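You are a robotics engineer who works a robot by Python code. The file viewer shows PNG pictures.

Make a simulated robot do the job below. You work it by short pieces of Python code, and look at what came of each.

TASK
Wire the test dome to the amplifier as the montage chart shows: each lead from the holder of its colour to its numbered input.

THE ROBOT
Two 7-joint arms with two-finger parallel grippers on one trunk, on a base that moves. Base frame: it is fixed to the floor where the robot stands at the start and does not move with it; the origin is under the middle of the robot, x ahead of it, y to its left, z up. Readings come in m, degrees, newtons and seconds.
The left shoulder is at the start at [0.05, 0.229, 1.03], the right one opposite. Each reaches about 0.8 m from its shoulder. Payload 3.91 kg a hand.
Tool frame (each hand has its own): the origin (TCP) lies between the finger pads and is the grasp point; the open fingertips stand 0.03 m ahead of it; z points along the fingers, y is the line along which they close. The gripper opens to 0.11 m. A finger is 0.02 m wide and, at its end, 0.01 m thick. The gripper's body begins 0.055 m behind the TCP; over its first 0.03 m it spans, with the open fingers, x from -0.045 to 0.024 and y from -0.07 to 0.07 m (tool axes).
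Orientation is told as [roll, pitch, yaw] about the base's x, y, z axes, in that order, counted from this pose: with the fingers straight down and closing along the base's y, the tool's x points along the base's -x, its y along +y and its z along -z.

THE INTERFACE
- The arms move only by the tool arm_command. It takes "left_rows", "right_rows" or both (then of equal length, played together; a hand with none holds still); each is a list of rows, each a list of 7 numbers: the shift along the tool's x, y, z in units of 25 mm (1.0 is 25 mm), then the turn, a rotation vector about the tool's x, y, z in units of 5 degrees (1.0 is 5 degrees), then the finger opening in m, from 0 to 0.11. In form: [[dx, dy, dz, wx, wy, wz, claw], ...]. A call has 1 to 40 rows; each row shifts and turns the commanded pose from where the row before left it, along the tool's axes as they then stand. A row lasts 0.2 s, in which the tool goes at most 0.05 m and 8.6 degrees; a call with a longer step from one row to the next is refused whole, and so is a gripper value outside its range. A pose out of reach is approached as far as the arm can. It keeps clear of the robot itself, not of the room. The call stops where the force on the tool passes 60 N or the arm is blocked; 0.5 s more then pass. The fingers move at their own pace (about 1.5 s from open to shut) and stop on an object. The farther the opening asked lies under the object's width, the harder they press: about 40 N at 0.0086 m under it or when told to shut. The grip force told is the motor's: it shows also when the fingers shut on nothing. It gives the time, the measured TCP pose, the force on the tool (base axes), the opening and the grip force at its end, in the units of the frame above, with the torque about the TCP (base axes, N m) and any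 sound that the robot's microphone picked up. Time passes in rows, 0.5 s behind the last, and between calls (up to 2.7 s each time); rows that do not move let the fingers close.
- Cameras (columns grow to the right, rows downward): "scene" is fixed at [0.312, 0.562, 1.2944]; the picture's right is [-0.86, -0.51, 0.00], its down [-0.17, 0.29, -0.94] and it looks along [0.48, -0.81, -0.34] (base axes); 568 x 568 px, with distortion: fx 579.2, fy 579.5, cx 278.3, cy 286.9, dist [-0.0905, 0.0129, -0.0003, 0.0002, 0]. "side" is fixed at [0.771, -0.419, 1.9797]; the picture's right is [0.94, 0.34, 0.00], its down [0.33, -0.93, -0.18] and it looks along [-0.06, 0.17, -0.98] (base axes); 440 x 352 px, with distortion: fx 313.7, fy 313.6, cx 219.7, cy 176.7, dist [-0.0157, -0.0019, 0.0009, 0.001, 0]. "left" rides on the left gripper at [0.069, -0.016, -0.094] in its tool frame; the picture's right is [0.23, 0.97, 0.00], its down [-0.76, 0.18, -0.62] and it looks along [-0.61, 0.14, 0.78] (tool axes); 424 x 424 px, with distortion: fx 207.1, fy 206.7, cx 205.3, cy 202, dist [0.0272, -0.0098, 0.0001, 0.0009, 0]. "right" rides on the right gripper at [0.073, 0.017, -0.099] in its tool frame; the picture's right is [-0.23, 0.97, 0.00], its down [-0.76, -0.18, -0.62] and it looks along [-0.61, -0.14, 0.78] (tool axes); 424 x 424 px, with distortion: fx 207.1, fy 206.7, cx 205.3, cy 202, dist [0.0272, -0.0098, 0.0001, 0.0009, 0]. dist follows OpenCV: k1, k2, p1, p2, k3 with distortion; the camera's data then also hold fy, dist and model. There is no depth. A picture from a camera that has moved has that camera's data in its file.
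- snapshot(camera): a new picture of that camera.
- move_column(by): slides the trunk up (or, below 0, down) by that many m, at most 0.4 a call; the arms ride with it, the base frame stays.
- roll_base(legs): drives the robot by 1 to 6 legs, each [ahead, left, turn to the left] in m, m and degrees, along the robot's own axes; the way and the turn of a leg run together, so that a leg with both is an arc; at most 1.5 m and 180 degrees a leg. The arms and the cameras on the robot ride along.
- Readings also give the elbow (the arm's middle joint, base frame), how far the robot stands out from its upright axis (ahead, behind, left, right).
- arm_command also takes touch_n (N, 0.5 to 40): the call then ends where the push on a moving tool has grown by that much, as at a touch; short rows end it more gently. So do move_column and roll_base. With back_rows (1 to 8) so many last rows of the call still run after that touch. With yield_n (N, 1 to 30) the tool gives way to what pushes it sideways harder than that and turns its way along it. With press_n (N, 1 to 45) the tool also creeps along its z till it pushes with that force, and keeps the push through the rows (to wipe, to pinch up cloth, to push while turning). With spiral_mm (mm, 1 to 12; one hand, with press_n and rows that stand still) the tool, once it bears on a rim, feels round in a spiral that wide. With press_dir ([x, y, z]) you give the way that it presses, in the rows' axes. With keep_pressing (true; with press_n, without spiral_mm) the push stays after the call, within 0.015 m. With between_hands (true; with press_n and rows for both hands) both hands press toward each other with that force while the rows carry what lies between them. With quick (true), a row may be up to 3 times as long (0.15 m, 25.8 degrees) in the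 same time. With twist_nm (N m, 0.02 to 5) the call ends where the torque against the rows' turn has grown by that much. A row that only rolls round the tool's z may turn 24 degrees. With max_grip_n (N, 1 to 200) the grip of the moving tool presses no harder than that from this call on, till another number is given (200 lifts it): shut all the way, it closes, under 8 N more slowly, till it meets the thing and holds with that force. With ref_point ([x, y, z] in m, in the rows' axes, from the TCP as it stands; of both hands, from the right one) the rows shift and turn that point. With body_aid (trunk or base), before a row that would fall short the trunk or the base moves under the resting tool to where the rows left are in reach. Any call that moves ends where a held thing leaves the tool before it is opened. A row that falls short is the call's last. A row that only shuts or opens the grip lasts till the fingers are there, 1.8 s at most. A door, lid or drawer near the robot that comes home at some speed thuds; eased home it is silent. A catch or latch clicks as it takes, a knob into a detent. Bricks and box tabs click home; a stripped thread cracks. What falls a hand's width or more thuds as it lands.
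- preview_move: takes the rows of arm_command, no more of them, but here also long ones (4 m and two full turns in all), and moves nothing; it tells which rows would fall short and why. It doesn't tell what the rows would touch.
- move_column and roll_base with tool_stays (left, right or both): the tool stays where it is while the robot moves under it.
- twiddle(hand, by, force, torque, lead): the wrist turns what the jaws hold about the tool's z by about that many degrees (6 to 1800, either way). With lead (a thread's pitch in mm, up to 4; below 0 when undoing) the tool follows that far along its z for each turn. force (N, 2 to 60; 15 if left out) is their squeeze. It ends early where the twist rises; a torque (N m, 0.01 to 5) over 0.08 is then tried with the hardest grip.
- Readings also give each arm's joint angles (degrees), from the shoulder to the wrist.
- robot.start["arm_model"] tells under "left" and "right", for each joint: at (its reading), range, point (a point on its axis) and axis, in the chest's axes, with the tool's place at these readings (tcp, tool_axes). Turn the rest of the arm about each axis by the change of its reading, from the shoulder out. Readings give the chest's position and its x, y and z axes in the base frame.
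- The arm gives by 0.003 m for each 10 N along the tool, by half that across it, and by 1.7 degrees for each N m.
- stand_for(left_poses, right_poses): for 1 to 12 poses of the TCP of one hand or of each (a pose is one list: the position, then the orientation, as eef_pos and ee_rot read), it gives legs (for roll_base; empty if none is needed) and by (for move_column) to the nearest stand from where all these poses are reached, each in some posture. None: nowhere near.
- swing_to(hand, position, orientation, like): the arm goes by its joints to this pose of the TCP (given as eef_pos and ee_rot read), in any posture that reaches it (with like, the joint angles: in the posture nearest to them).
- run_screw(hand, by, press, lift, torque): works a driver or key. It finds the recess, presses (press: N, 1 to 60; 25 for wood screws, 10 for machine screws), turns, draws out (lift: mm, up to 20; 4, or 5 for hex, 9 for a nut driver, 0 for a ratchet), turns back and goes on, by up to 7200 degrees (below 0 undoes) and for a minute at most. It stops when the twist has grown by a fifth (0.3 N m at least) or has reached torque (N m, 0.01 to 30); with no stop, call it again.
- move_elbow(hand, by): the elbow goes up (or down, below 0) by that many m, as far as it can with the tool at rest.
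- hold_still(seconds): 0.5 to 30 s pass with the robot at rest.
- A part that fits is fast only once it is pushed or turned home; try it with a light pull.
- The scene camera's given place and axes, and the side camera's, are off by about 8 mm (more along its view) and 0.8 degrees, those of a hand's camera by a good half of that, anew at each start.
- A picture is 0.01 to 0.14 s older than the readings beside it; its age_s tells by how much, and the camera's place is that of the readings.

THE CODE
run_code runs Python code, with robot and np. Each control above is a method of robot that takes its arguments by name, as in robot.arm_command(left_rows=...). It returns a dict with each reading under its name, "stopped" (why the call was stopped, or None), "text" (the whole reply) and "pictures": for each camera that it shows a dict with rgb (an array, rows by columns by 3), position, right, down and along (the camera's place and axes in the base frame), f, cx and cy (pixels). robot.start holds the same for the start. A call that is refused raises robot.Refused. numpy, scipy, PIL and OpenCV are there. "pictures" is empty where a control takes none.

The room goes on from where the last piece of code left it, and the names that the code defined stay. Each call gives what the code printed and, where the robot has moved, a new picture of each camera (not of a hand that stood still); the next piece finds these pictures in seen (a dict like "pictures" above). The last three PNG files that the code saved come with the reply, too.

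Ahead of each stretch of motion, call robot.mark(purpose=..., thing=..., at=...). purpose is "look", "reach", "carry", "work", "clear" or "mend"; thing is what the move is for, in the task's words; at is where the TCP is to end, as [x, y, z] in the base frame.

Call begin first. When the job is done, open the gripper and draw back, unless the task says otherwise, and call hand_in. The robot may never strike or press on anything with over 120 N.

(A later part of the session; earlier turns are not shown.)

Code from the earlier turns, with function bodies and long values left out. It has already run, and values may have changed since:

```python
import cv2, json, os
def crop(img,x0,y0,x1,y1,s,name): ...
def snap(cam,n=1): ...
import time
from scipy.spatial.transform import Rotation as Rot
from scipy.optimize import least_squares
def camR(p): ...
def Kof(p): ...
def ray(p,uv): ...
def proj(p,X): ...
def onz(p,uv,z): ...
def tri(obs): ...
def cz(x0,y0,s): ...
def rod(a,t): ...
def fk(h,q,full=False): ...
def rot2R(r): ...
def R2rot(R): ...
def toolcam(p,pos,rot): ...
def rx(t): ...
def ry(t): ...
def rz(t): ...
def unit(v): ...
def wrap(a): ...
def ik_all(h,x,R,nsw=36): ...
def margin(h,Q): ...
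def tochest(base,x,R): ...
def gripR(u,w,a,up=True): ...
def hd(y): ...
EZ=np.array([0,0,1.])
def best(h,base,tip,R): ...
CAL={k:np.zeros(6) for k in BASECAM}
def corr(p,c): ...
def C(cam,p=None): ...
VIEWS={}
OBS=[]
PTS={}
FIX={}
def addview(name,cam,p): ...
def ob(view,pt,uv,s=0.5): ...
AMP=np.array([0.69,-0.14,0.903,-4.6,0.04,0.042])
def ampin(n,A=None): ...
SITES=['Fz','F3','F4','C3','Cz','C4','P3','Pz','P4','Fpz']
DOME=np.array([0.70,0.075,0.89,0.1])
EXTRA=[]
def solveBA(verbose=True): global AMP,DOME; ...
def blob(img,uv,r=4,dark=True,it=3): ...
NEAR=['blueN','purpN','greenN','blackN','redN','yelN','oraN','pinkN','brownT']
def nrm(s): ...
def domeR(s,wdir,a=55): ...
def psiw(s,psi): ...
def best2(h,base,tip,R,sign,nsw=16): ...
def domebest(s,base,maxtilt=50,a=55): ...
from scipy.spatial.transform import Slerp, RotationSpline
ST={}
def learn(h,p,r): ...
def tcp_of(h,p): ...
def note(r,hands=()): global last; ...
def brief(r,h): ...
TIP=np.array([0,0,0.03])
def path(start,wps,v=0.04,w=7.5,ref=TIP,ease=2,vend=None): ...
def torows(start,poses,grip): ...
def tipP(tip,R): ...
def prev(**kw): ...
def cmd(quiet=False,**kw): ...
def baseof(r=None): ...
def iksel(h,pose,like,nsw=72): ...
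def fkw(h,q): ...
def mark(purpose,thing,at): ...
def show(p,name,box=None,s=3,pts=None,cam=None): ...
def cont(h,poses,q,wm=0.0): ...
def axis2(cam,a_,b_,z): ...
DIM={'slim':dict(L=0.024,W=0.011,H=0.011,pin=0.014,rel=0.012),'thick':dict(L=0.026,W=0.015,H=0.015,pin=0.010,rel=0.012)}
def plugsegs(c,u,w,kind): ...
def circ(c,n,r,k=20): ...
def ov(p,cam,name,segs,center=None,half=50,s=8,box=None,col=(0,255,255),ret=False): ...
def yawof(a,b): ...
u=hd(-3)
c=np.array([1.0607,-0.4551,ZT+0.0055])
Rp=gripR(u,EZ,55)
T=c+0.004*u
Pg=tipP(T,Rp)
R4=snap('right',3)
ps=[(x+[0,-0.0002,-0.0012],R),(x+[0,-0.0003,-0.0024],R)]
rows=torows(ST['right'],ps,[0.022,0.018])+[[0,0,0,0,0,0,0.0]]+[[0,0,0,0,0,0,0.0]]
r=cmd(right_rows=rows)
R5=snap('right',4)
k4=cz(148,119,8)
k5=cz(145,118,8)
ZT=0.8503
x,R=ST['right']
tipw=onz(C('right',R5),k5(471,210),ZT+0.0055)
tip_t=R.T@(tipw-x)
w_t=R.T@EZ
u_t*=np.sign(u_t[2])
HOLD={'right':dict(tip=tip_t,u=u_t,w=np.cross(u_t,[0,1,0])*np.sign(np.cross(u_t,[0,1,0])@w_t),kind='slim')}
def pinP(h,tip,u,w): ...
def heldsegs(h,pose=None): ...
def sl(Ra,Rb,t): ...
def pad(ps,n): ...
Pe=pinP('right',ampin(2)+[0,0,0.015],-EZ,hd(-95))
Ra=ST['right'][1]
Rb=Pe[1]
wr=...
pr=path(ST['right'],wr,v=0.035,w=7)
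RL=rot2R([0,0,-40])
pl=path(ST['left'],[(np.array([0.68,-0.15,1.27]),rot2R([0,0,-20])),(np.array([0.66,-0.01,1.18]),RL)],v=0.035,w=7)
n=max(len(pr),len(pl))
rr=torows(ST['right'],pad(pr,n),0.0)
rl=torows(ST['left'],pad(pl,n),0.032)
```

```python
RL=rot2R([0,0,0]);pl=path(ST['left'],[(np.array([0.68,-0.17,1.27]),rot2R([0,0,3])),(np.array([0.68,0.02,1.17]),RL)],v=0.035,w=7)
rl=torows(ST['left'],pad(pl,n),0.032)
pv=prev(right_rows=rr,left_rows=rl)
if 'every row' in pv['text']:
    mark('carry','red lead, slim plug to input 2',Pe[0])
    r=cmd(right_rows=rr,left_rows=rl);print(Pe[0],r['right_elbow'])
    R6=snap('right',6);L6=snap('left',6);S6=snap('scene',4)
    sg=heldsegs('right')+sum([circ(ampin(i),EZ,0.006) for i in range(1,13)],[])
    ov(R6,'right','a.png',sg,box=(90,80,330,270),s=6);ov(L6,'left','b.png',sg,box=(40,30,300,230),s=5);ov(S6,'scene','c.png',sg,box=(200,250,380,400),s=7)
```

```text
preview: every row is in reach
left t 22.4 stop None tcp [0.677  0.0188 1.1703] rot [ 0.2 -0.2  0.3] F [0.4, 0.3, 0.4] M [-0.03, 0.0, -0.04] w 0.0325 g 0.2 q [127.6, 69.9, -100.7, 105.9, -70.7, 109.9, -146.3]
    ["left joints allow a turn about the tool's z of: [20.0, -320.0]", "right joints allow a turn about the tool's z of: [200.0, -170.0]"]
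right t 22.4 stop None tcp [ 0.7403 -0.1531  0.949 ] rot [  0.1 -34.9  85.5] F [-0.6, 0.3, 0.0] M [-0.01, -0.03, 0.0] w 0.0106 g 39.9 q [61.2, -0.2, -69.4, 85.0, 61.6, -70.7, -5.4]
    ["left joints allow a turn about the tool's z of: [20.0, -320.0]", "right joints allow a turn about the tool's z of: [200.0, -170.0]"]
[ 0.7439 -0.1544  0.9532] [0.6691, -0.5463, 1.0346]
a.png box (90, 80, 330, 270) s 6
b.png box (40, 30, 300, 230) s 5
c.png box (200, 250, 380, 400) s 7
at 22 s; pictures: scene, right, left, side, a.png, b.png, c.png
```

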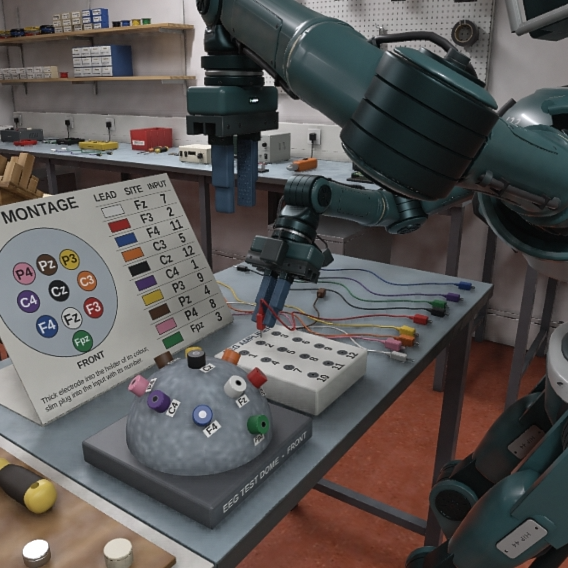

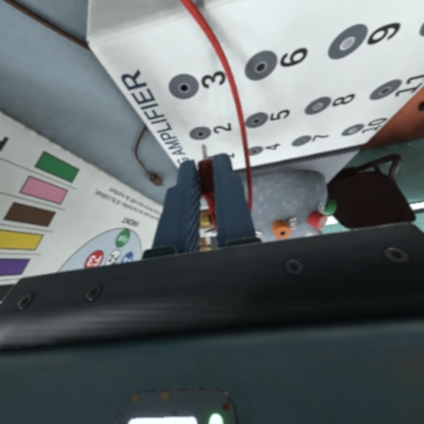

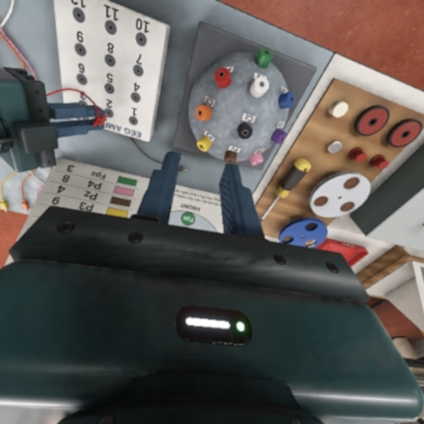

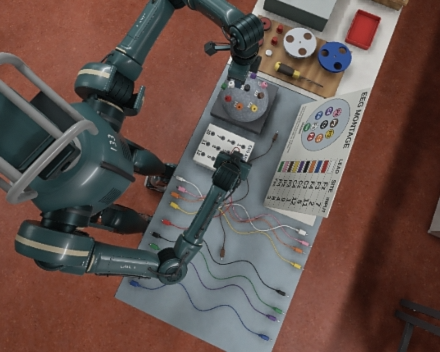

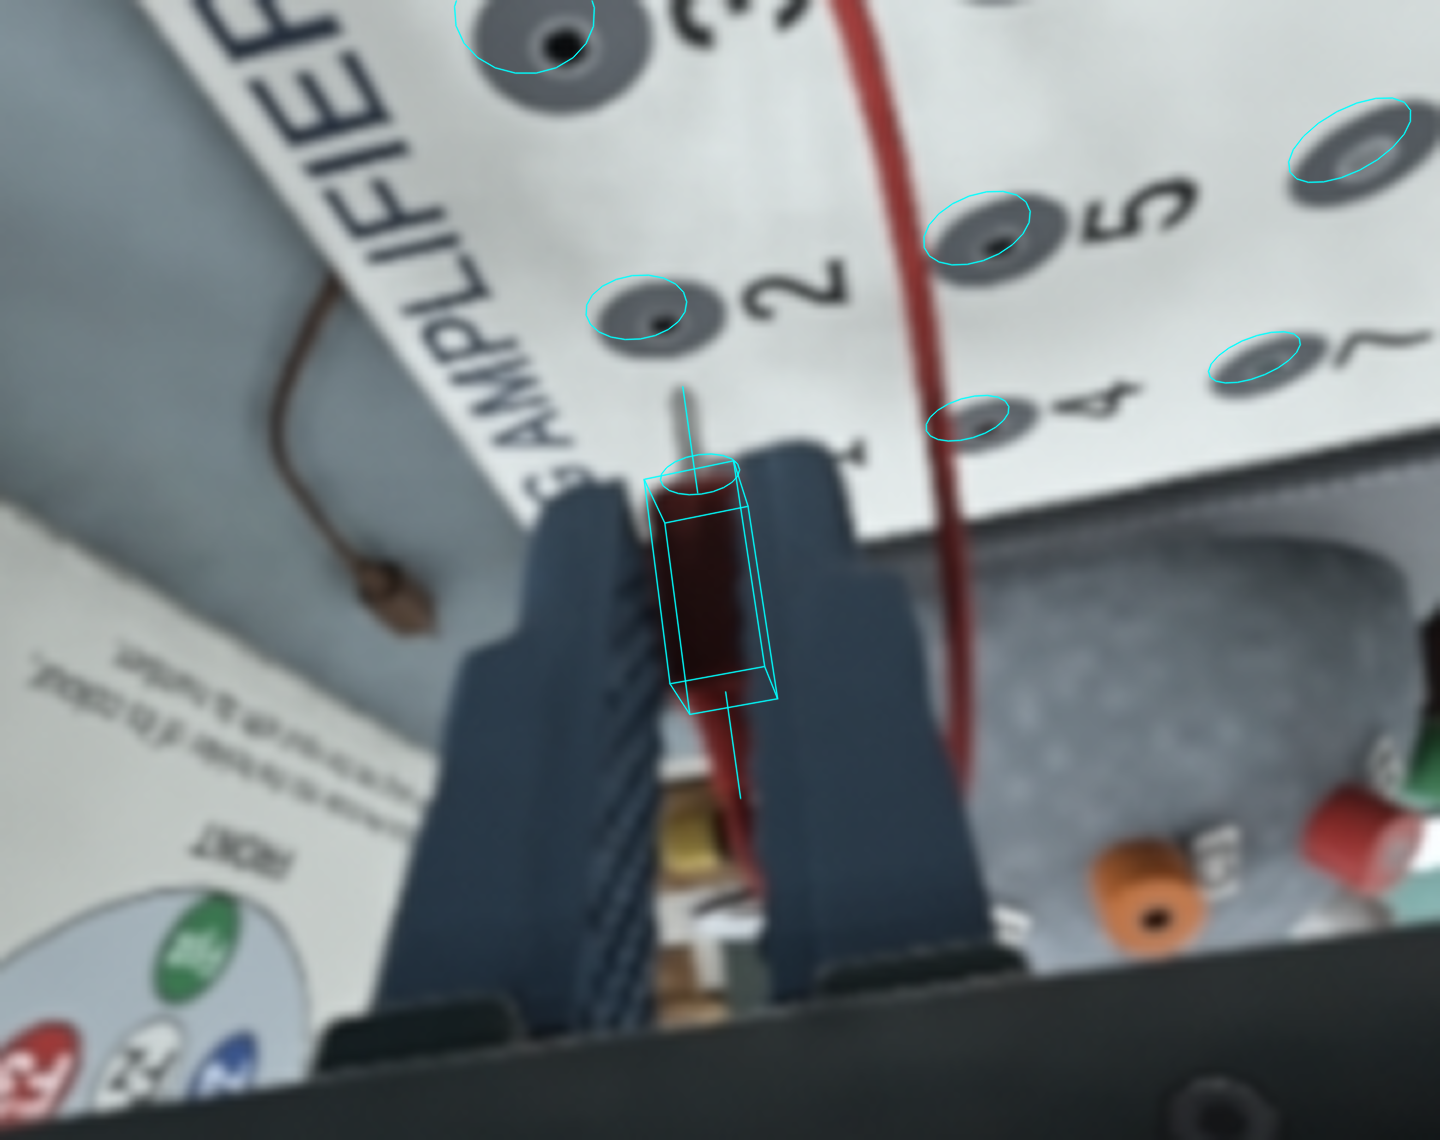

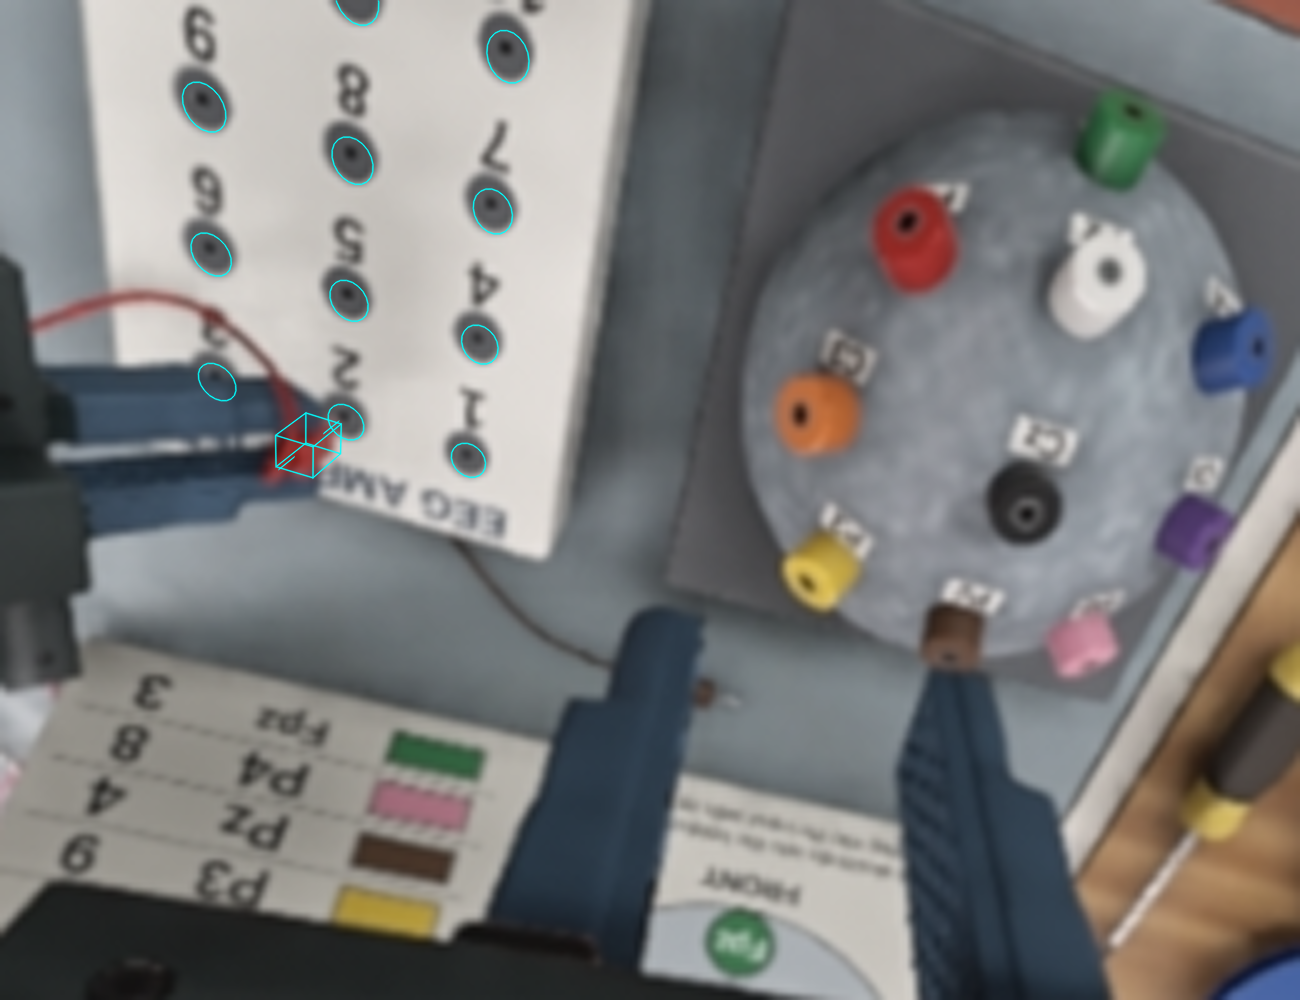

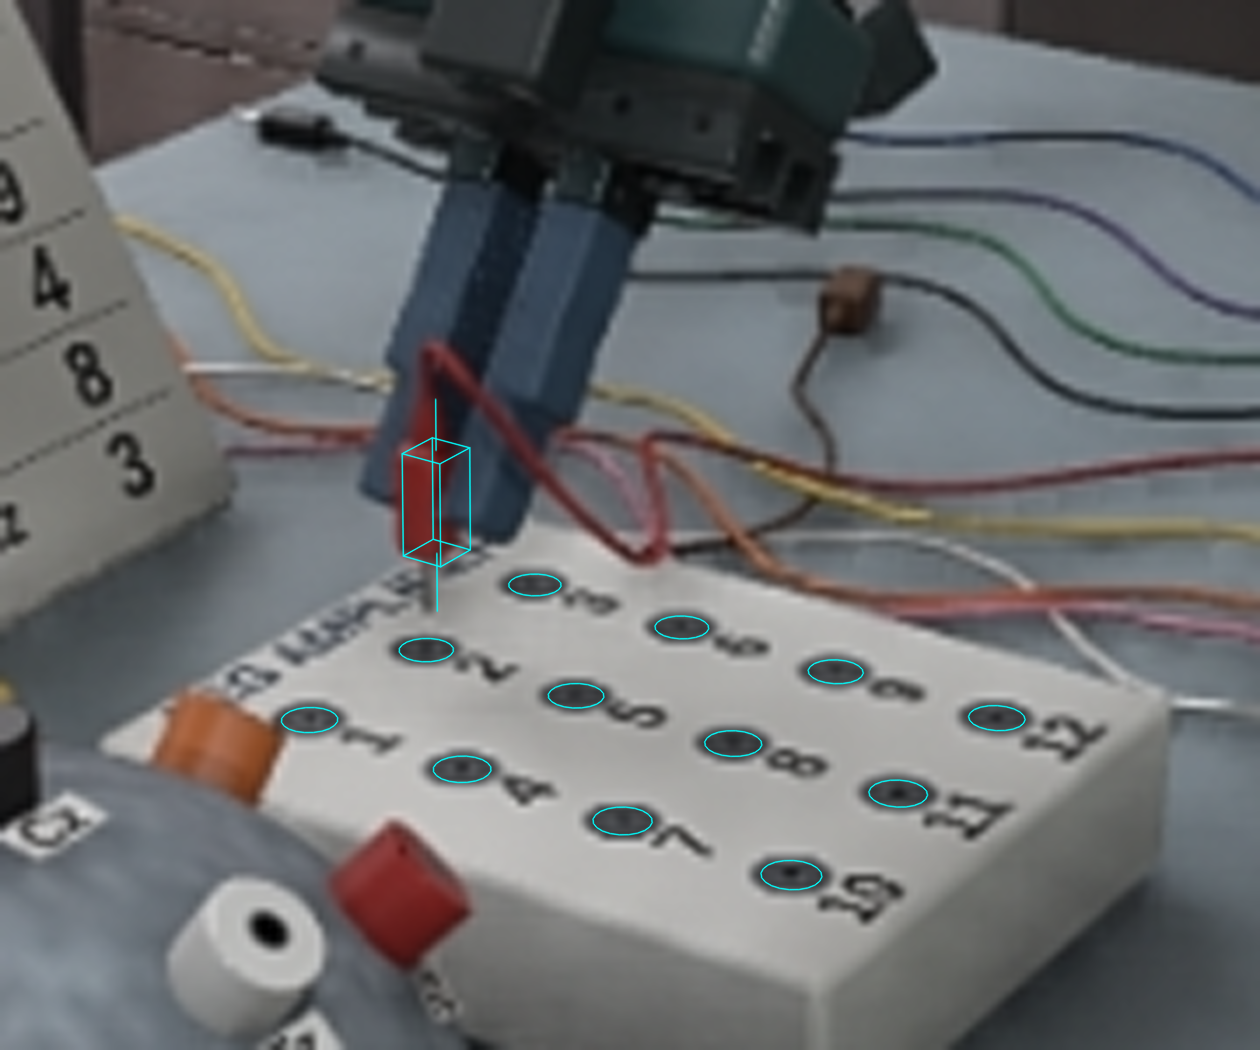

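```python
lib5=r'''
from scipy.ndimage import map_coordinates, gaussian_filter
def rect(p,q,c,n,half=0.014,res=0.0002,e1=None):
    e1=unit(np.cross([0,1.,0.02],n)) if e1 is None else e1;e2=np.cross(n,e1);g=np.arange(-half,half+1e-9,res)
    A,B=np.meshgrid(g,g);X=c+A[...,None]*e1+B[...,None]*e2;uv=proj(q,X.reshape(-1,3)).astype(np.float32).reshape(len(g),len(g),2)
    img=p.get('rgbf',p['rgb']).astype(np.float32)
    ok=(uv[...,0]>=0)&(uv[...,1]>=0)&(uv[...,0]<=img.shape[1]-1)&(uv[...,1]<=img.shape[0]-1)
    return cv2.remap(img,uv[...,0],uv[...,1],cv2.INTER_CUBIC),g,e1,e2,ok
def finddisc(p,q,c,r=0.0075,n=EZ,search=0.005):
    im,g,e1,e2,ok=rect(p,q,c,n,half=r+search+0.003);gr=im.mean(2);res=g[1]-g[0]
    th=np.linspace(0,2*np.pi,48,endpoint=False)
    def sc(a,b,r_,det=False):
        def sm(rr,I): return map_coordinates(I,[(b+rr*np.sin(th)-g[0])/res,(a+rr*np.cos(th)-g[0])/res],order=1,mode='nearest')
        d=(sm(r_+0.0009,gr)-sm(r_-0.0009,gr))*sm(r_+0.0009,ok.astype(float))
        return d if det else np.mean(np.sqrt(np.clip(d,0,None)))
    cand=max(((sc(a,b,r),a,b) for a in np.arange(-search,search+1e-9,0.0005) for b in np.arange(-search,search+1e-9,0.0005)))
    a,b=cand[1:]
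    for it in range(2):
        rr=np.arange(r-0.0025,r+0.0025,0.0001)
        Pf=np.array([map_coordinates(gr,[(b+rr*np.sin(t)-g[0])/res,(a+rr*np.cos(t)-g[0])/res],order=1,mode='nearest') for t in th])
        lo=np.median(Pf[:,2]);hi=np.percentile(Pf[:,-1],70);mid=(lo+hi)/2;E=[]
        for t,pf in zip(th,Pf):
            if pf[-1]<hi-0.2*(hi-lo) or abs(pf[2]-lo)>0.3*(hi-lo): continue
            k=np.argmax(pf>mid)
            if k==0: continue
            e=rr[k-1]+0.0001*(mid-pf[k-1])/(pf[k]-pf[k-1]);E.append((a+e*np.cos(t),b+e*np.sin(t)))
        if len(E)<26: return None
        E=np.array(E);s=least_squares(lambda x:(np.hypot(E[:,0]-x[0],E[:,1]-x[1])-x[2])/0.0002,[a,b,r],loss='soft_l1',x_scale=0.001);a,b=s.x[:2]
    X=c+a*e1+b*e2;return proj(q,X)[0],X-c,s.x[2],len(E),float(np.sqrt(np.mean(s.fun**2))*0.2)
'''
exec(lib5)
addview('R6','right',R6);addview('L6','left',L6)
for v,p,cam in (('R6',R6,'right'),('L6',L6,'left')):
    for i in range(1,13):
        o=finddisc(p,C(cam,p),ampin(i))
        print(v,i,None if o is None else (o[0].round(1),(o[1]*1000).round(1),round(o[2]*1000,2),o[3],round(o[4],2)))
        if o is not None and o[3]>=36: ob(v,'in%d'%i,o[0],0.25)
show(L6,'a.png',(180,35,305,180),8)
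```

```text
R6 1 None
R6 2 (array([199.8, 133.1]), array([-2. ,  3.7,  0. ]), np.float64(7.81), 44, 0.12)
R6 3 (array([183.3,  87. ]), array([-2. ,  3.9,  0. ]), np.float64(7.97), 45, 0.04)
R6 4 (array([253.6, 150.6]), array([-2.4,  3.6,  0. ]), np.float64(7.59), 31, 0.54)
R6 5 (array([256.1, 120.2]), array([-2.5,  3.8,  0. ]), np.float64(7.81), 32, 0.07)
R6 6 (array([260.2,  66.2]), array([-2.4,  3.8,  0. ]), np.float64(7.98), 44, 0.06)
R6 7 (array([300.9, 140.7]), array([-2.5,  3.6,  0. ]), np.float64(7.65), 41, 0.11)
R6 8 (array([317.2, 105.8]), array([-2.6,  3.6,  0. ]), np.float64(7.79), 44, 0.08)
R6 9 (array([346.6,  42.6]), array([-2.6,  3.7,  0. ]), np.float64(7.91), 44, 0.05)
R6 10 (array([352.3, 129.7]), array([-2.8,  3.4,  0. ]), np.float64(7.64), 43, 0.12)
R6 11 (array([384.8,  89.8]), array([-2.8,  3.4,  0. ]), np.float64(7.82), 44, 0.07)
R6 12 None
L6 1 (array([132.9, 120.3]), array([-2.2, -0.6,  0. ]), np.float64(7.57), 43, 0.07)
L6 2 (array([108.3, 112.6]), array([-2.3, -0.5,  0. ]), np.float64(7.67), 29, 0.08)
L6 3 None
L6 4 (array([135.1,  96.9]), array([-2.4, -0.6,  0. ]), np.float64(7.71), 44, 0.09)
L6 5 (array([109. ,  88.1]), array([-2.3, -0.4,  0. ]), np.float64(7.61), 42, 0.07)
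L6 6 (array([81.5, 78.9]), array([-2.1, -0.2,  0. ]), np.float64(7.67), 44, 0.08)
L6 7 (array([137.7,  70.1]), array([-2.2, -0.7,  0. ]), np.float64(7.69), 41, 0.09)
L6 8 (array([109.6,  60. ]), array([-2. , -0.5,  0. ]), np.float64(7.68), 44, 0.08)
L6 9 (array([80. , 49.3]), array([-2. , -0.2,  0. ]), np.float64(7.64), 44, 0.08)
L6 10 (array([140.7,  38.9]), array([-2.2, -0.7,  0. ]), np.float64(7.72), 43, 0.09)
L6 11 (array([110.3,  27. ]), array([-2.1, -0.6,  0. ]), np.float64(7.76), 43, 0.04)
L6 12 (array([78.4, 14.7]), array([-2. , -0.3,  0. ]), np.float64(7.76), 43, 0.06)
at 22 s; pictures: a.png
```

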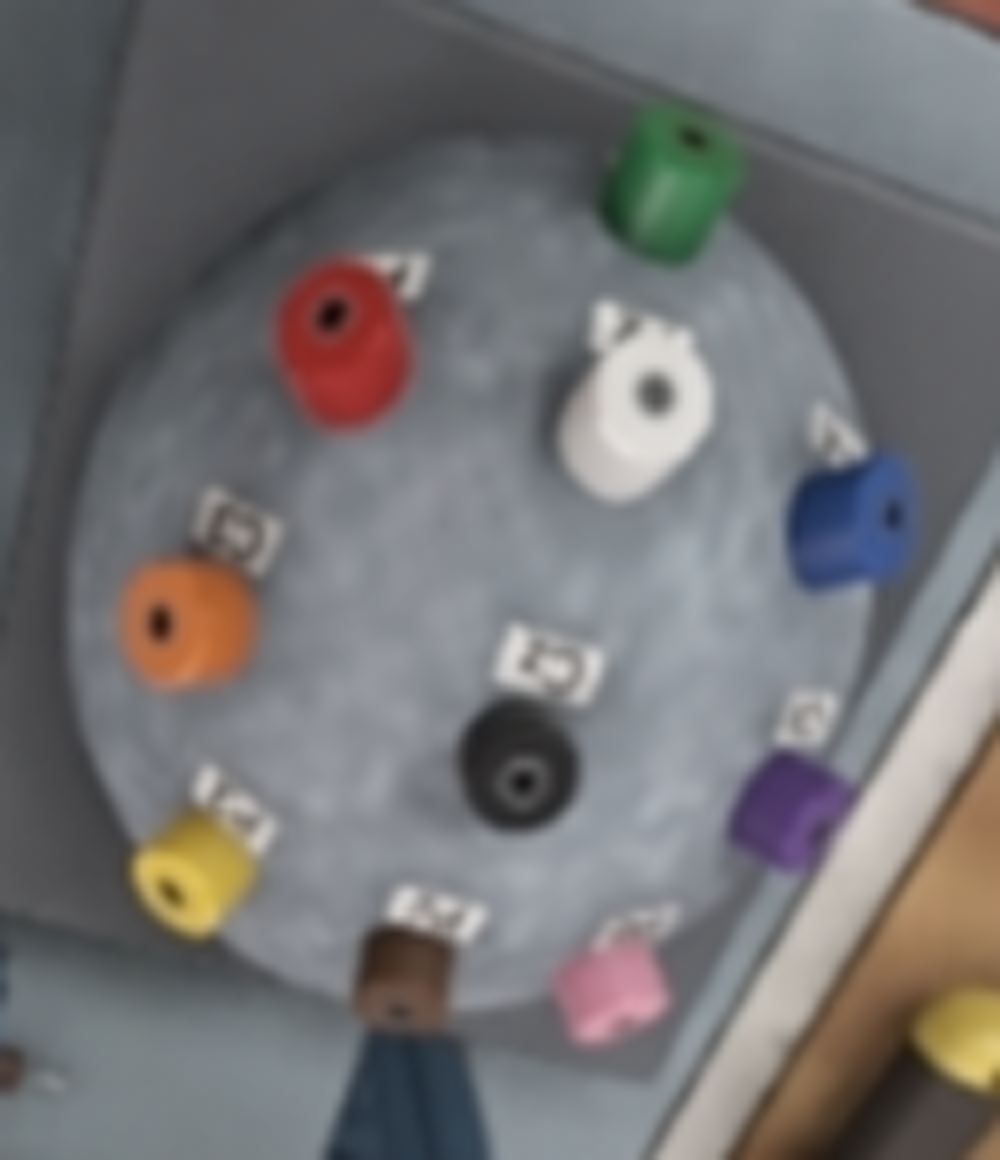

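```python
lib6=r'''
VP={}
TIPX=np.array([0.0085,0.0,0.03])
def solveBA(verbose=True,sp=0.0006,sr=0.0015):
    global AMP,DOME,TIPX
    names=sorted({o[1] for o in OBS if not o[1].startswith('in') and not o[1].startswith('@')})
    for n in names:
        if n not in PTS:
            oo=[(C(*VIEWS[o[0]]),o[2]) for o in OBS if o[1]==n]
            PTS[n]=tri(oo)[0] if len(oo)>1 else onz(*oo[0],0.9)
    cams=list(CAL);byv={}
    for o in OBS: byv.setdefault(o[0],[]).append(o)
    hv=[v for v in byv if VIEWS[v][0] in('left','right') and v not in('LT','RT')]
    for v in hv: VP.setdefault(v,np.zeros(6))
    x0=np.concatenate([CAL[c] for c in cams]+[AMP,DOME,TIPX]+[PTS[n] for n in names]+[VP[v] for v in hv]);k0=37+3*len(names)
    def f(x,det=False):
        cal={c:x[6*i:6*i+6] for i,c in enumerate(cams)};A=x[24:30];D=x[30:34];tx=x[34:37];P_={n:x[37+3*i:40+3*i] for i,n in enumerate(names)}
        vp={v:x[k0+6*i:k0+6*i+6] for i,v in enumerate(hv)}
        G={('in%d'%i):ampin(i,A) for i in range(1,13)}
        r=[];dd=[]
        for v,oo in byv.items():
            cam,p=VIEWS[v];q=corr(p,cal[cam]+vp.get(v,0))
            def pt(n):
                if n in G: return G[n]
                if n.startswith('@'):
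                    X=FIX[n](tx[0]);return np.array([X[0],X[1]+np.sign(X[1])*tx[1],tx[2]])
                return P_[n]
            e=proj(q,np.array([pt(o[1]) for o in oo]))-np.array([o[2] for o in oo])
            r.append((e/np.array([o[3] for o in oo])[:,None]).ravel())
            if det: dd+=[(o[0],o[1],ee.round(2)) for o,ee in zip(oo,e)]
        for c in cams:
            s=np.array([.008,.008,.014,.014,.014,.014])*(1 if c in('scene','side') else 0.6);r.append(cal[c]/s)
        for v in hv: r.append(vp[v]/np.array([sp]*3+[sr]*3))
        r.append([(np.linalg.norm(P_[n]-D[:3])-D[3])/0.0003 for n in SITES if n in P_])
        r.append([(D[3]-0.1)/0.01]);r.append((tx-[0.009,0,0.03])/[0.001,0.001,0.002])
        for g in EXTRA: r.append(np.atleast_1d(g(P_,A,D)))
        return dd if det else np.concatenate(r)
    s=least_squares(f,x0,loss='soft_l1',f_scale=2.0,x_scale='jac',max_nfev=25);x=s.x
    for i,c in enumerate(cams): CAL[c]=x[6*i:6*i+6]
    AMP=x[24:30];DOME=x[30:34];TIPX=x[34:37]
    for i,n in enumerate(names): PTS[n]=x[37+3*i:40+3*i]
    for i,v in enumerate(hv): VP[v]=x[k0+6*i:k0+6*i+6]
    dd=f(x,True);sd=np.sqrt(np.diag(np.linalg.pinv(s.jac.T@s.jac)))
    if verbose:
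        for i,c in enumerate(cams): print(c,(CAL[c][:3]*1000).round(1),np.degrees(CAL[c][3:]).round(2),'sd',(sd[6*i:6*i+3]*1000).round(1),np.degrees(sd[6*i+3:6*i+6]).round(2))
        print('amp',AMP,sd[24:30]);print('dome',DOME,sd[30:34],'tip',TIPX,'cost',round(s.cost,1))
        for v in byv: print(v,len(byv[v]),'rms',np.sqrt(np.mean([d[2]@d[2] for d in dd if d[0]==v])).round(2),(VP[v][:3]*1000).round(1) if v in VP else '',np.degrees(VP[v][3:]).round(2) if v in VP else '')
        print('worst',sorted(dd,key=lambda d:-d[2]@d[2])[:5])
    return dd
'''
exec(lib6)
m8=cz(180,35,8)
for n,uv in {'F3':(332,315),'C3':(161,624),'P3':(172,892),'Fz':(656,395),'Cz':(521,782),'Fpz':(692,138),'F4':(894,515),'Pz':(398,1012)}.items(): ob('L6',n,m8(*uv),0.25)
ob('L6','C4',m8(826,830),0.6);ob('L6','P4',m8(624,1026),0.6)
n6=cz(90,80,6);ob('R6','C3',n6(1156,919),0.3)
OBS[:]=[o for o in OBS if not(o[0]=='L0' and o[1].startswith('in'))]
t=time.time();dd=solveBA();print(time.time()-t,PTS['corner'],PTS['redtip'])
```

```text
scene [ 5.6  8.5 15.3] [-0.37  0.28  0.06] sd [1.6 1.8 2.4] [0.1  0.09 0.12]
side [-3.9 -2.5 -0.1] [ 0.37  0.43 -0.27] sd [5.7 5.1 1.8] [0.26 0.29 0.09]
left [  2.7   4.9 -16.7] [ 0.18  0.19 -0.03] sd [0.5 0.8 0.9] [0.13 0.1  0.1 ]
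right [-1.   0.8  8.8] [ 0.04  0.14 -0.23] sd [0.4 0.7 0.7] [0.11 0.1  0.1 ]
amp [ 0.6837 -0.1307  0.8956 -4.2543  0.0398  0.0418] [0.0005 0.0005 0.0008 0.1042 0.0001 0.0001]
dome [0.6919 0.0861 0.8838 0.102 ] [0.0008 0.0009 0.0017 0.001 ] tip [0.0086 0.0009 0.029 ] cost 46.2
S0 37 rms 0.37  
D0 43 rms 0.32  
L0 5 rms 0.27 [-0.1 -0.3  0. ] [ 0.05 -0.01  0.01]
R0 9 rms 0.44 [-0.1 -0.2  0. ] [ 0.04 -0.01 -0.04]
LT 4 rms 0.75  
RT 7 rms 1.18  
L1 27 rms 0.19 [ 0.3 -0.1  0. ] [ 0.01  0.05 -0.  ]
R1 1 rms 0.17 [-0.  -0.1 -0. ] [ 0.02 -0.01 -0.01]
R2 13 rms 0.53 [-0.1  0.   0. ] [ 0.01 -0.01 -0.02]
R3 10 rms 0.28 [ 0.3 -0.2 -0.2] [0.01 0.01 0.02]
R4 3 rms 0.44 [0.  0.3 0.3] [-0.03  0.   -0.01]
R5 2 rms 0.13 [-0.2  0.   0. ] [-0.   -0.01 -0.  ]
R6 9 rms 0.14 [-0.4  0.1 -0.6] [-0.05  0.01  0.01]
L6 20 rms 0.11 [0.3 0.5 0.1] [-0.07 -0.    0.01]
worst [('RT', '@Rb', array([-0.06,  2.17])), ('RT', '@Lb2', array([-0.08, -1.38])), ('RT', '@Lb', array([ 0.37, -1.21])), ('LT', '@Lb', array([-0.81,  0.89])), ('R2', 'blackF', array([-0.12,  1.14]))]
3.143629789352417 [ 0.5039 -0.7323  0.8508] [ 1.0848 -0.4566  0.856 ]
at 22 s; pictures: none, as the robot has not moved
```

```python
x5,R5_=tcp_of('right',R5)
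tipw=onz(C('right',R5),k5(471,210),ZT+0.0055);tip_t=R5_.T@(tipw-x5);print(tip_t,(tip_t-TIP)@u_t,(tip_t-TIP)@w_t)
HOLD['right']['tip']=tip_t
x,R=ST['right']=tcp_of('right',R6)
X,e=tri([(C('right',R6),n6(681,390)),(C('scene',S6),cz(200,250,7)(427,606))]);print('tri',X,e,'model',x+R@tip_t,'in2',ampin(2))
sg=heldsegs('right')+sum([circ(ampin(i),EZ,0.008) for i in range(1,13)],[])
ov(R6,'right','a.png',sg,box=(160,110,260,220),s=9);ov(S6,'scene','c.png',sg,box=(235,290,295,355),s=14);show(S6,'b.png',(235,290,295,355),14)
```

```text
[ 0.0096 -0.0001  0.0485] 0.02071878016547031 -0.002611412643607419
tri [ 0.7423 -0.1353  0.9059] [0.0007, 0.0007] model [ 0.7418 -0.1333  0.9036] in2 [ 0.7433 -0.1351  0.8956]
a.png box (160, 110, 260, 220) s 9
c.png box (235, 290, 295, 355) s 14
at 22 s; pictures: a.png, c.png, b.png
```

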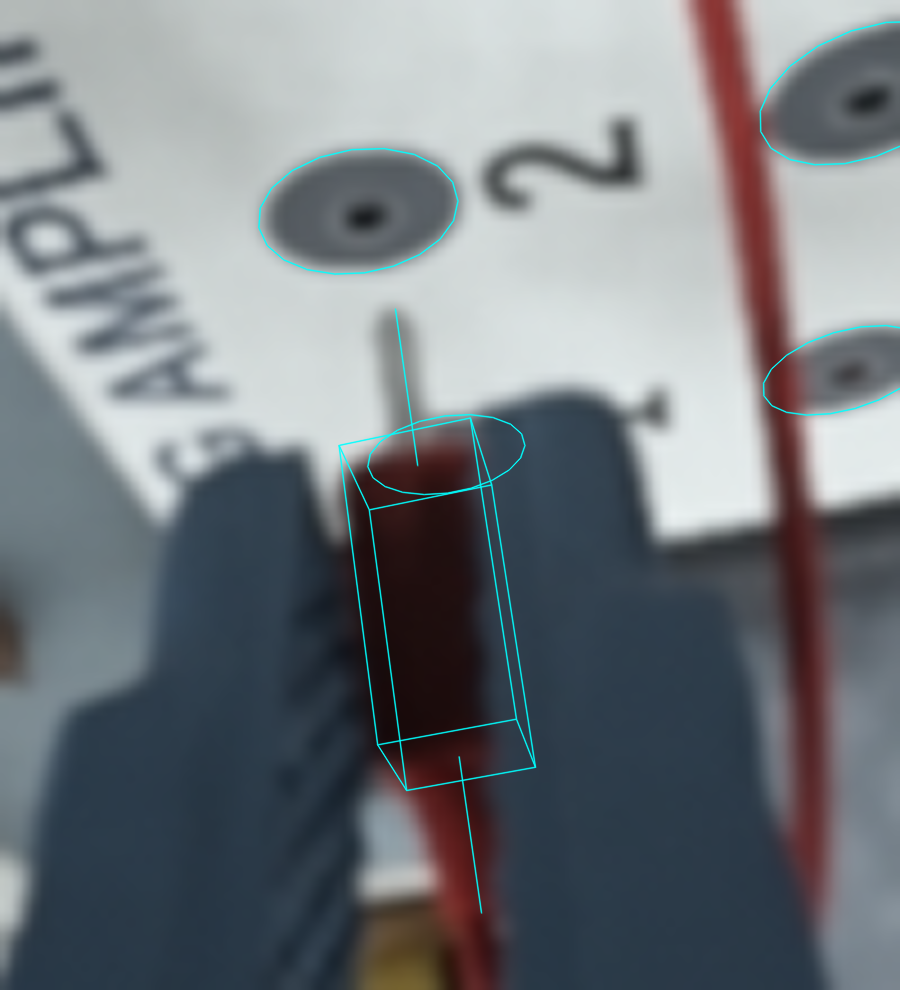

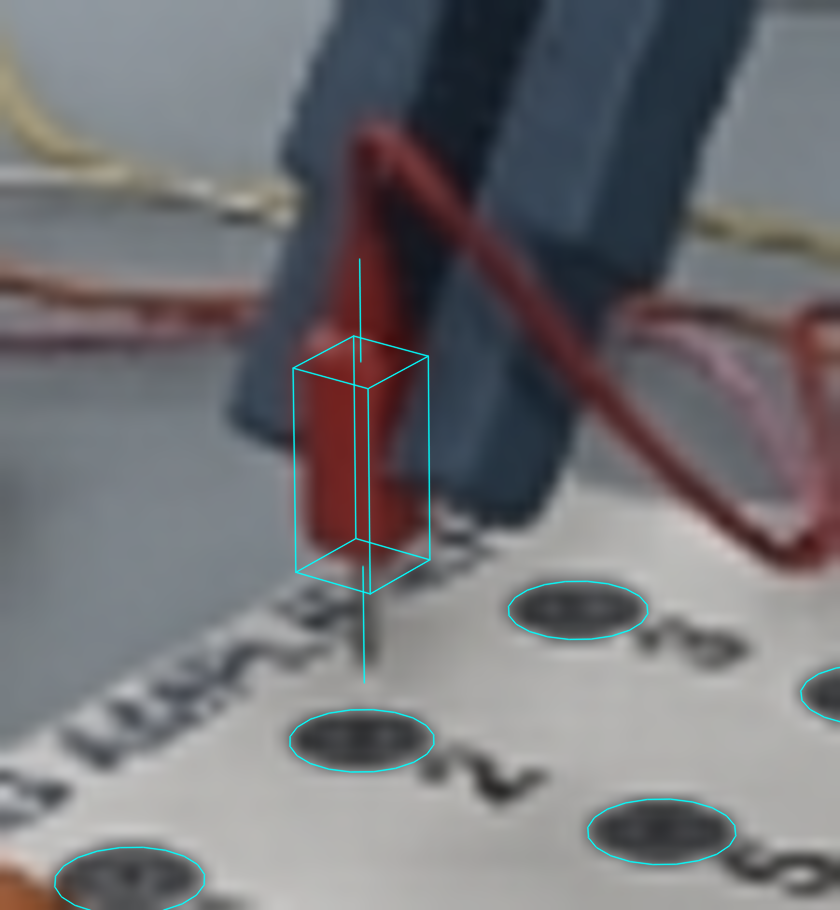

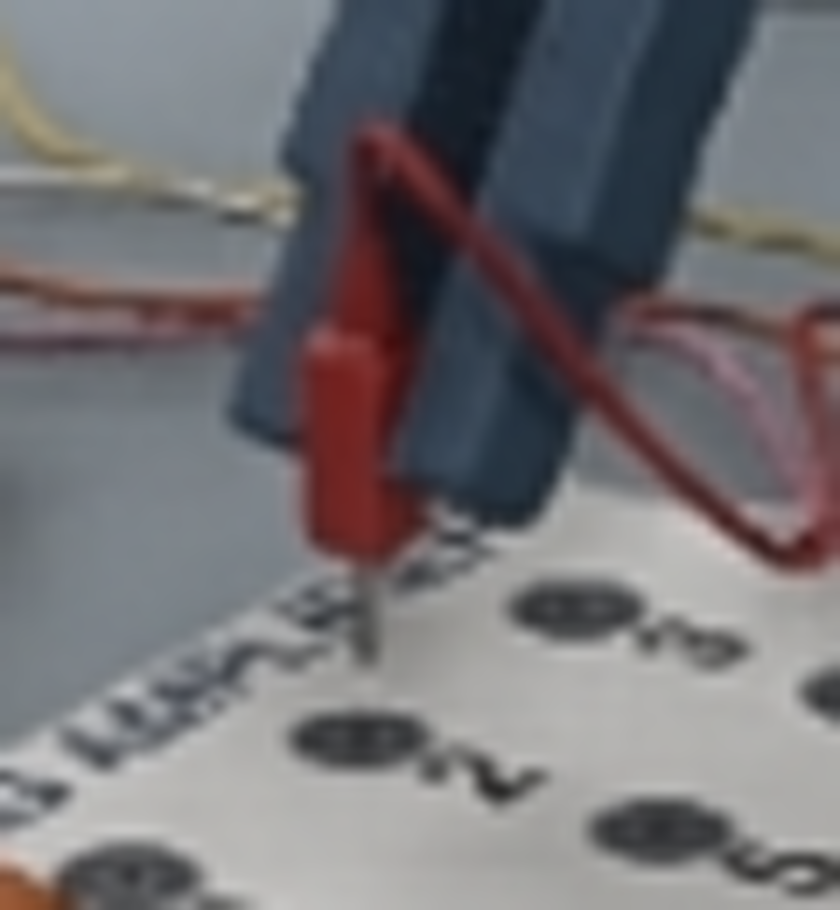

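```python
def pintip(h): x,R=ST[h];return x+R@HOLD[h]['tip']
def axisrows(h,d0,u,steps,grip=0.0,R1=None):
    """shift sideways by d0 over the first two rows while advancing along u by the steps"""
    x,R=ST[h];t0=pintip(h);ps=[];s=0;R1=R if R1 is None else R1
    for i,st_ in enumerate(steps):
        s+=st_;f=min(1,(i+1)/2);Rr=sl(R,R1,f);ps.append((t0+d0*f+u*s-Rr@HOLD[h]['tip'],Rr))
    return torows(ST[h],ps,grip)
mark('work','red lead, slim plug into input 2',pinP('right',ampin(2)-[0,0,0.014],-EZ,hd(-95))[0])
r=cmd(right_rows=axisrows('right',np.array([0.0013,-0.0011,0]),-EZ,[0.002,0.002]+[0.0015]*15),touch_n=6)
print('pin-hole',pintip('right')-ampin(2),r['right_eef_pos'])
R7=snap('right',3);S7=snap('scene',3)
ov(R7,'right','a.png',heldsegs('right')+circ(ampin(2),EZ,0.008),box=(160,110,260,220),s=8);show(S7,'b.png',(235,290,295,355),12)
```

```text
right t 25.0 stop stopped in row 10 (right hand): the force on the tool changed by as much as was asked; the commanded pose now lies on the row's line, as far along as the tool got tcp [ 0.7426 -0.157   0.9405] rot [  0.1 -35.   85.6] F [0.0, 0.8, 1.1] M [0.04, -0.02, -0.03] w 0.0106 g 40.3 q [60.3, 0.4, -69.7, 84.7, 61.3, -69.8, -6.3]
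    ["right joints allow a turn about the tool's z of: [200.0, -170.0]", "stopped in row 10 (right hand): the force on the tool changed by as much as was asked; the commanded pose now lies on the row's line, as far along as the tool got"]
pin-hole [ 0.0008 -0.002  -0.0004] [0.7442, -0.1575, 0.9398]
a.png box (160, 110, 260, 220) s 8
at 25 s; pictures: scene, right, side, a.png, b.png
```

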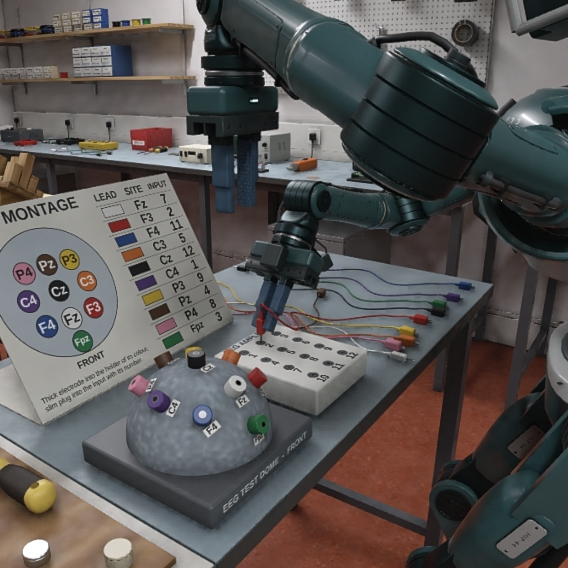

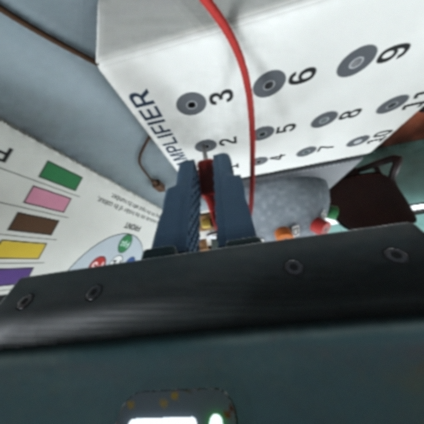

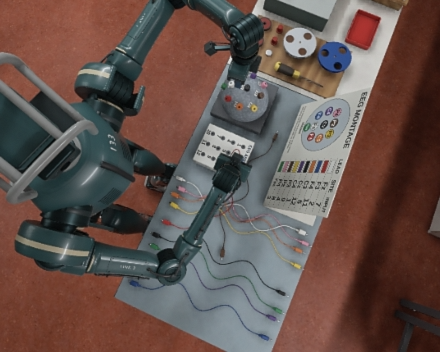

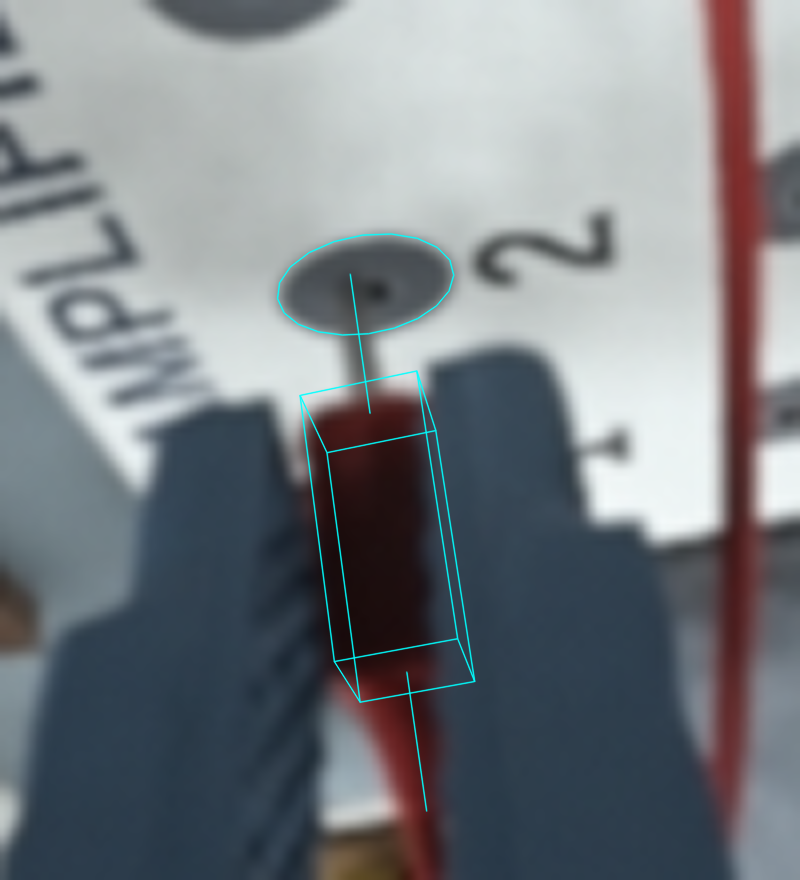

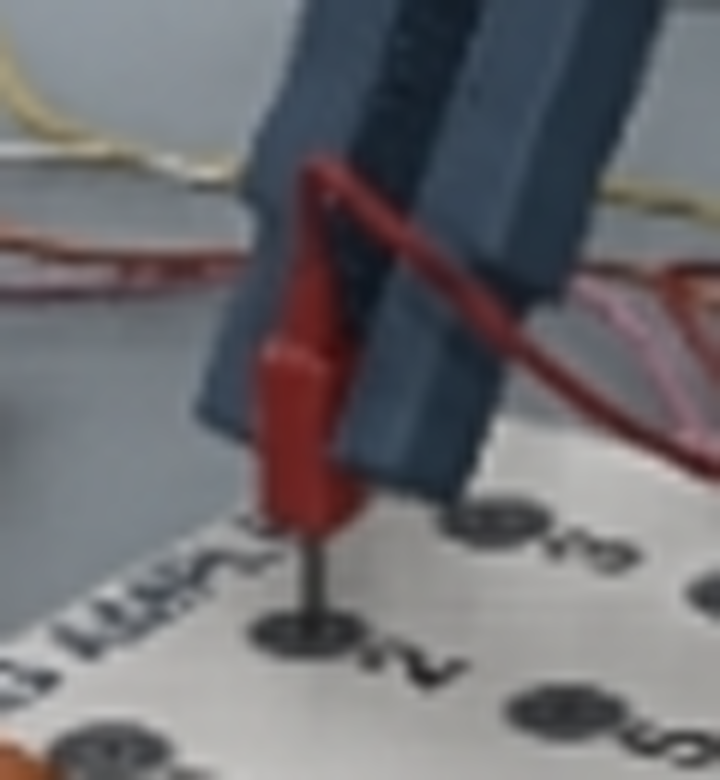

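```python
lib7=r'''
def refine(h,p,pairs,sp=0.001,sr=0.002):
    """pairs: (X,uv,sigma). returns corrected camera and tool pose"""
    X=np.array([a[0] for a in pairs]);U=np.array([a[1] for a in pairs]);S=np.array([a[2] for a in pairs])[:,None]
    f=lambda d:np.r_[((proj(corr(p,CAL[h]+d),X)-U)/S).ravel(),d/np.array([sp]*3+[sr]*3)]
    s=least_squares(f,np.zeros(6),loss='soft_l1',f_scale=2,x_scale=0.001)
    p2=corr(p,s.x);return p2,s.x,float(np.sqrt(np.mean((proj(C(h,p2),X)-U)**2)))
def amploc(h,p,name=None,skip=()):
    pr=[];q=C(h,p)
    for i in range(1,13):
        if i in skip: continue
        c=(ampin(i)-q['position'])@camR(q)
        if c[2]<0.02: continue
        uv=proj(q,ampin(i))[0]
        if not(3<uv[0]<421 and 3<uv[1]<240): continue
        o=finddisc(p,q,ampin(i),r=0.0078,search=0.004)
        if o is not None and o[3]>=33 and o[4]<0.25 and abs(o[2]-0.0078)<0.0004:
            pr.append((ampin(i),o[0],0.25,i))
    if not pr: print('no discs');return p
    p2,d,e=refine(h,p,pr);ST[h]=tcp_of(h,p2)
    print('discs',[a[3] for a in pr],'corr mm',(d[:3]*1000).round(1),np.degrees(d[3:]).round(2),'rms',round(e,2))
    if name:
        addview(name,h,p)
        for a in pr: ob(name,'in%d'%a[3],a[1],0.25)
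    return p2
'''
exec(lib7)
p2=amploc('right',R6);print('R6 pin-hole',(pintip('right')-ampin(2))*1000)
p2=amploc('right',R7,'R7');print('R7 pin-hole',(pintip('right')-ampin(2))*1000)
show(R7,'a.png',(185,130,225,175),20)
q=C('right',p2);print(proj(q,ampin(2)),proj(q,pintip('right')),proj(q,pintip('right')+[0,0,0.01]))
```

```text
discs [2, 3, 6, 7, 8, 9, 10, 11] corr mm [-0.5  0.1 -0.5] [-0.05  0.01  0.01] rms 0.1
R6 pin-hole [-1.1076  1.237   8.2887]
discs [2, 6, 7, 8, 9, 10, 11] corr mm [-0.1 -0.3  0.4] [-0.01 -0.02 -0.06] rms 0.09
R7 pin-hole [ 1.0807 -1.8185 -0.8147]
[[205.5289 145.6604]] [[203.28   143.7498]] [[205.0581 156.1501]]
at 25 s; pictures: a.png
```

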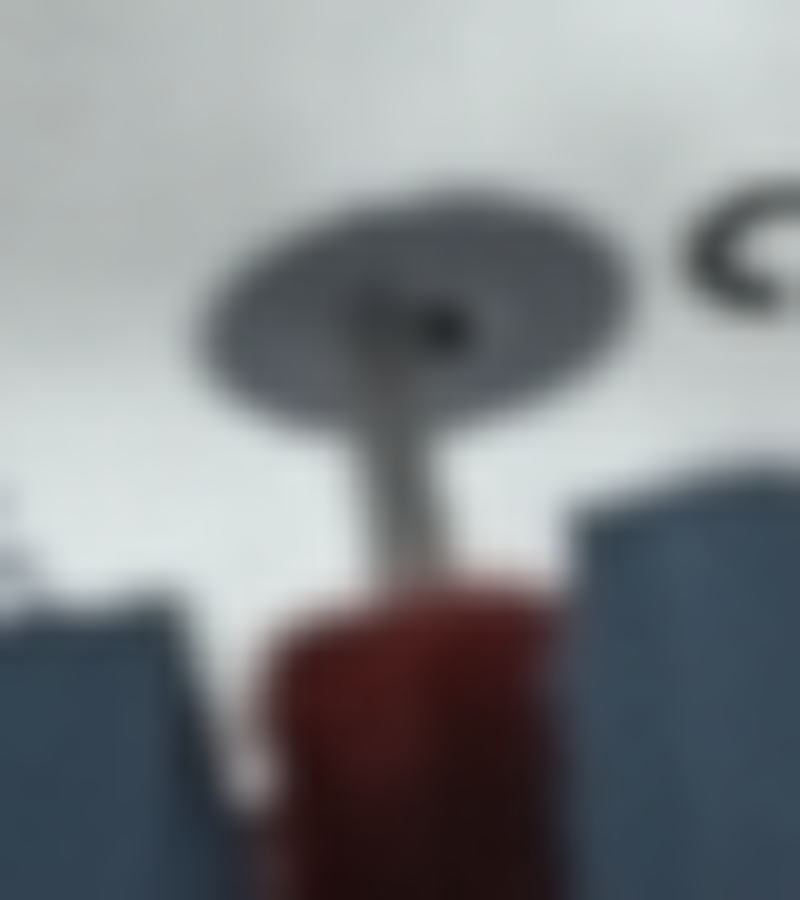

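```python
x,R=ST['right']
r=cmd(right_rows=torows(ST['right'],[(x+[-0.0012,0.002,0.0005],R)],0.0))
R8=snap('right',2);amploc('right',R8);print('pin-hole',(pintip('right')-ampin(2))*1000);show(R8,'a.png',(185,130,225,175),14)
r=cmd(right_rows=[[0,0,0,0,0,0,0.0]]*2,press_n=15,spiral_mm=3,press_dir=HOLD['right']['u'].tolist())
R9=snap('right',3);S9=snap('scene',3);amploc('right',R9);print('pin-hole',(pintip('right')-ampin(2))*1000)
ov(R9,'right','b.png',circ(ampin(2),EZ,0.008),box=(160,110,260,220),s=8);show(S9,'c.png',(235,290,295,355),12)
```

```text
right t 25.7 stop None tcp [ 0.7408 -0.1554  0.9404] rot [  0.7 -34.6  85.3] F [-0.1, 0.3, 0.5] M [0.0, 0.01, 0.02] w 0.0106 g 40.1 q [60.4, 0.1, -69.7, 84.5, 61.5, -70.2, -6.0]
    ["right joints allow a turn about the tool's z of: [200.0, -170.0]"]
discs [2, 6, 7, 8, 9, 10, 11] corr mm [-0.9 -0.3 -0.6] [ 0.01 -0.04 -0.1 ] rms 0.1
pin-hole [-0.6153 -1.5314 -0.8901]
right t 28.9 stop stopped in row 2 (right hand): it sank and bears again, or is held from two sides; the commanded pose is now the measured one tcp [ 0.7407 -0.1552  0.9259] rot [ -0.1 -36.6  85.3] F [-1.2, -0.9, 1.4] M [-0.07, 0.06, 0.02] w 0.0106 g 39.9 q [58.1, 0.8, -70.3, 84.7, 59.5, -66.9, -6.7]
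    ["right joints allow a turn about the tool's z of: [190.0, -170.0]", 'the right tool went since the first touch: [-0.0002, -0.0005, -0.0124]', 'heard: snap', 'stopped in row 2 (right hand): it sank and bears again, or is held from two sides; the commanded pose is now the measured one']
discs [7, 8, 9, 10, 11] corr mm [-0.7 -0.   0.7] [-0.01 -0.   -0.02] rms 0.07
pin-hole [  0.1747   1.5294 -14.6457]
b.png box (160, 110, 260, 220) s 8
at 29 s; pictures: scene, right, side, a.png, b.png, c.png
```

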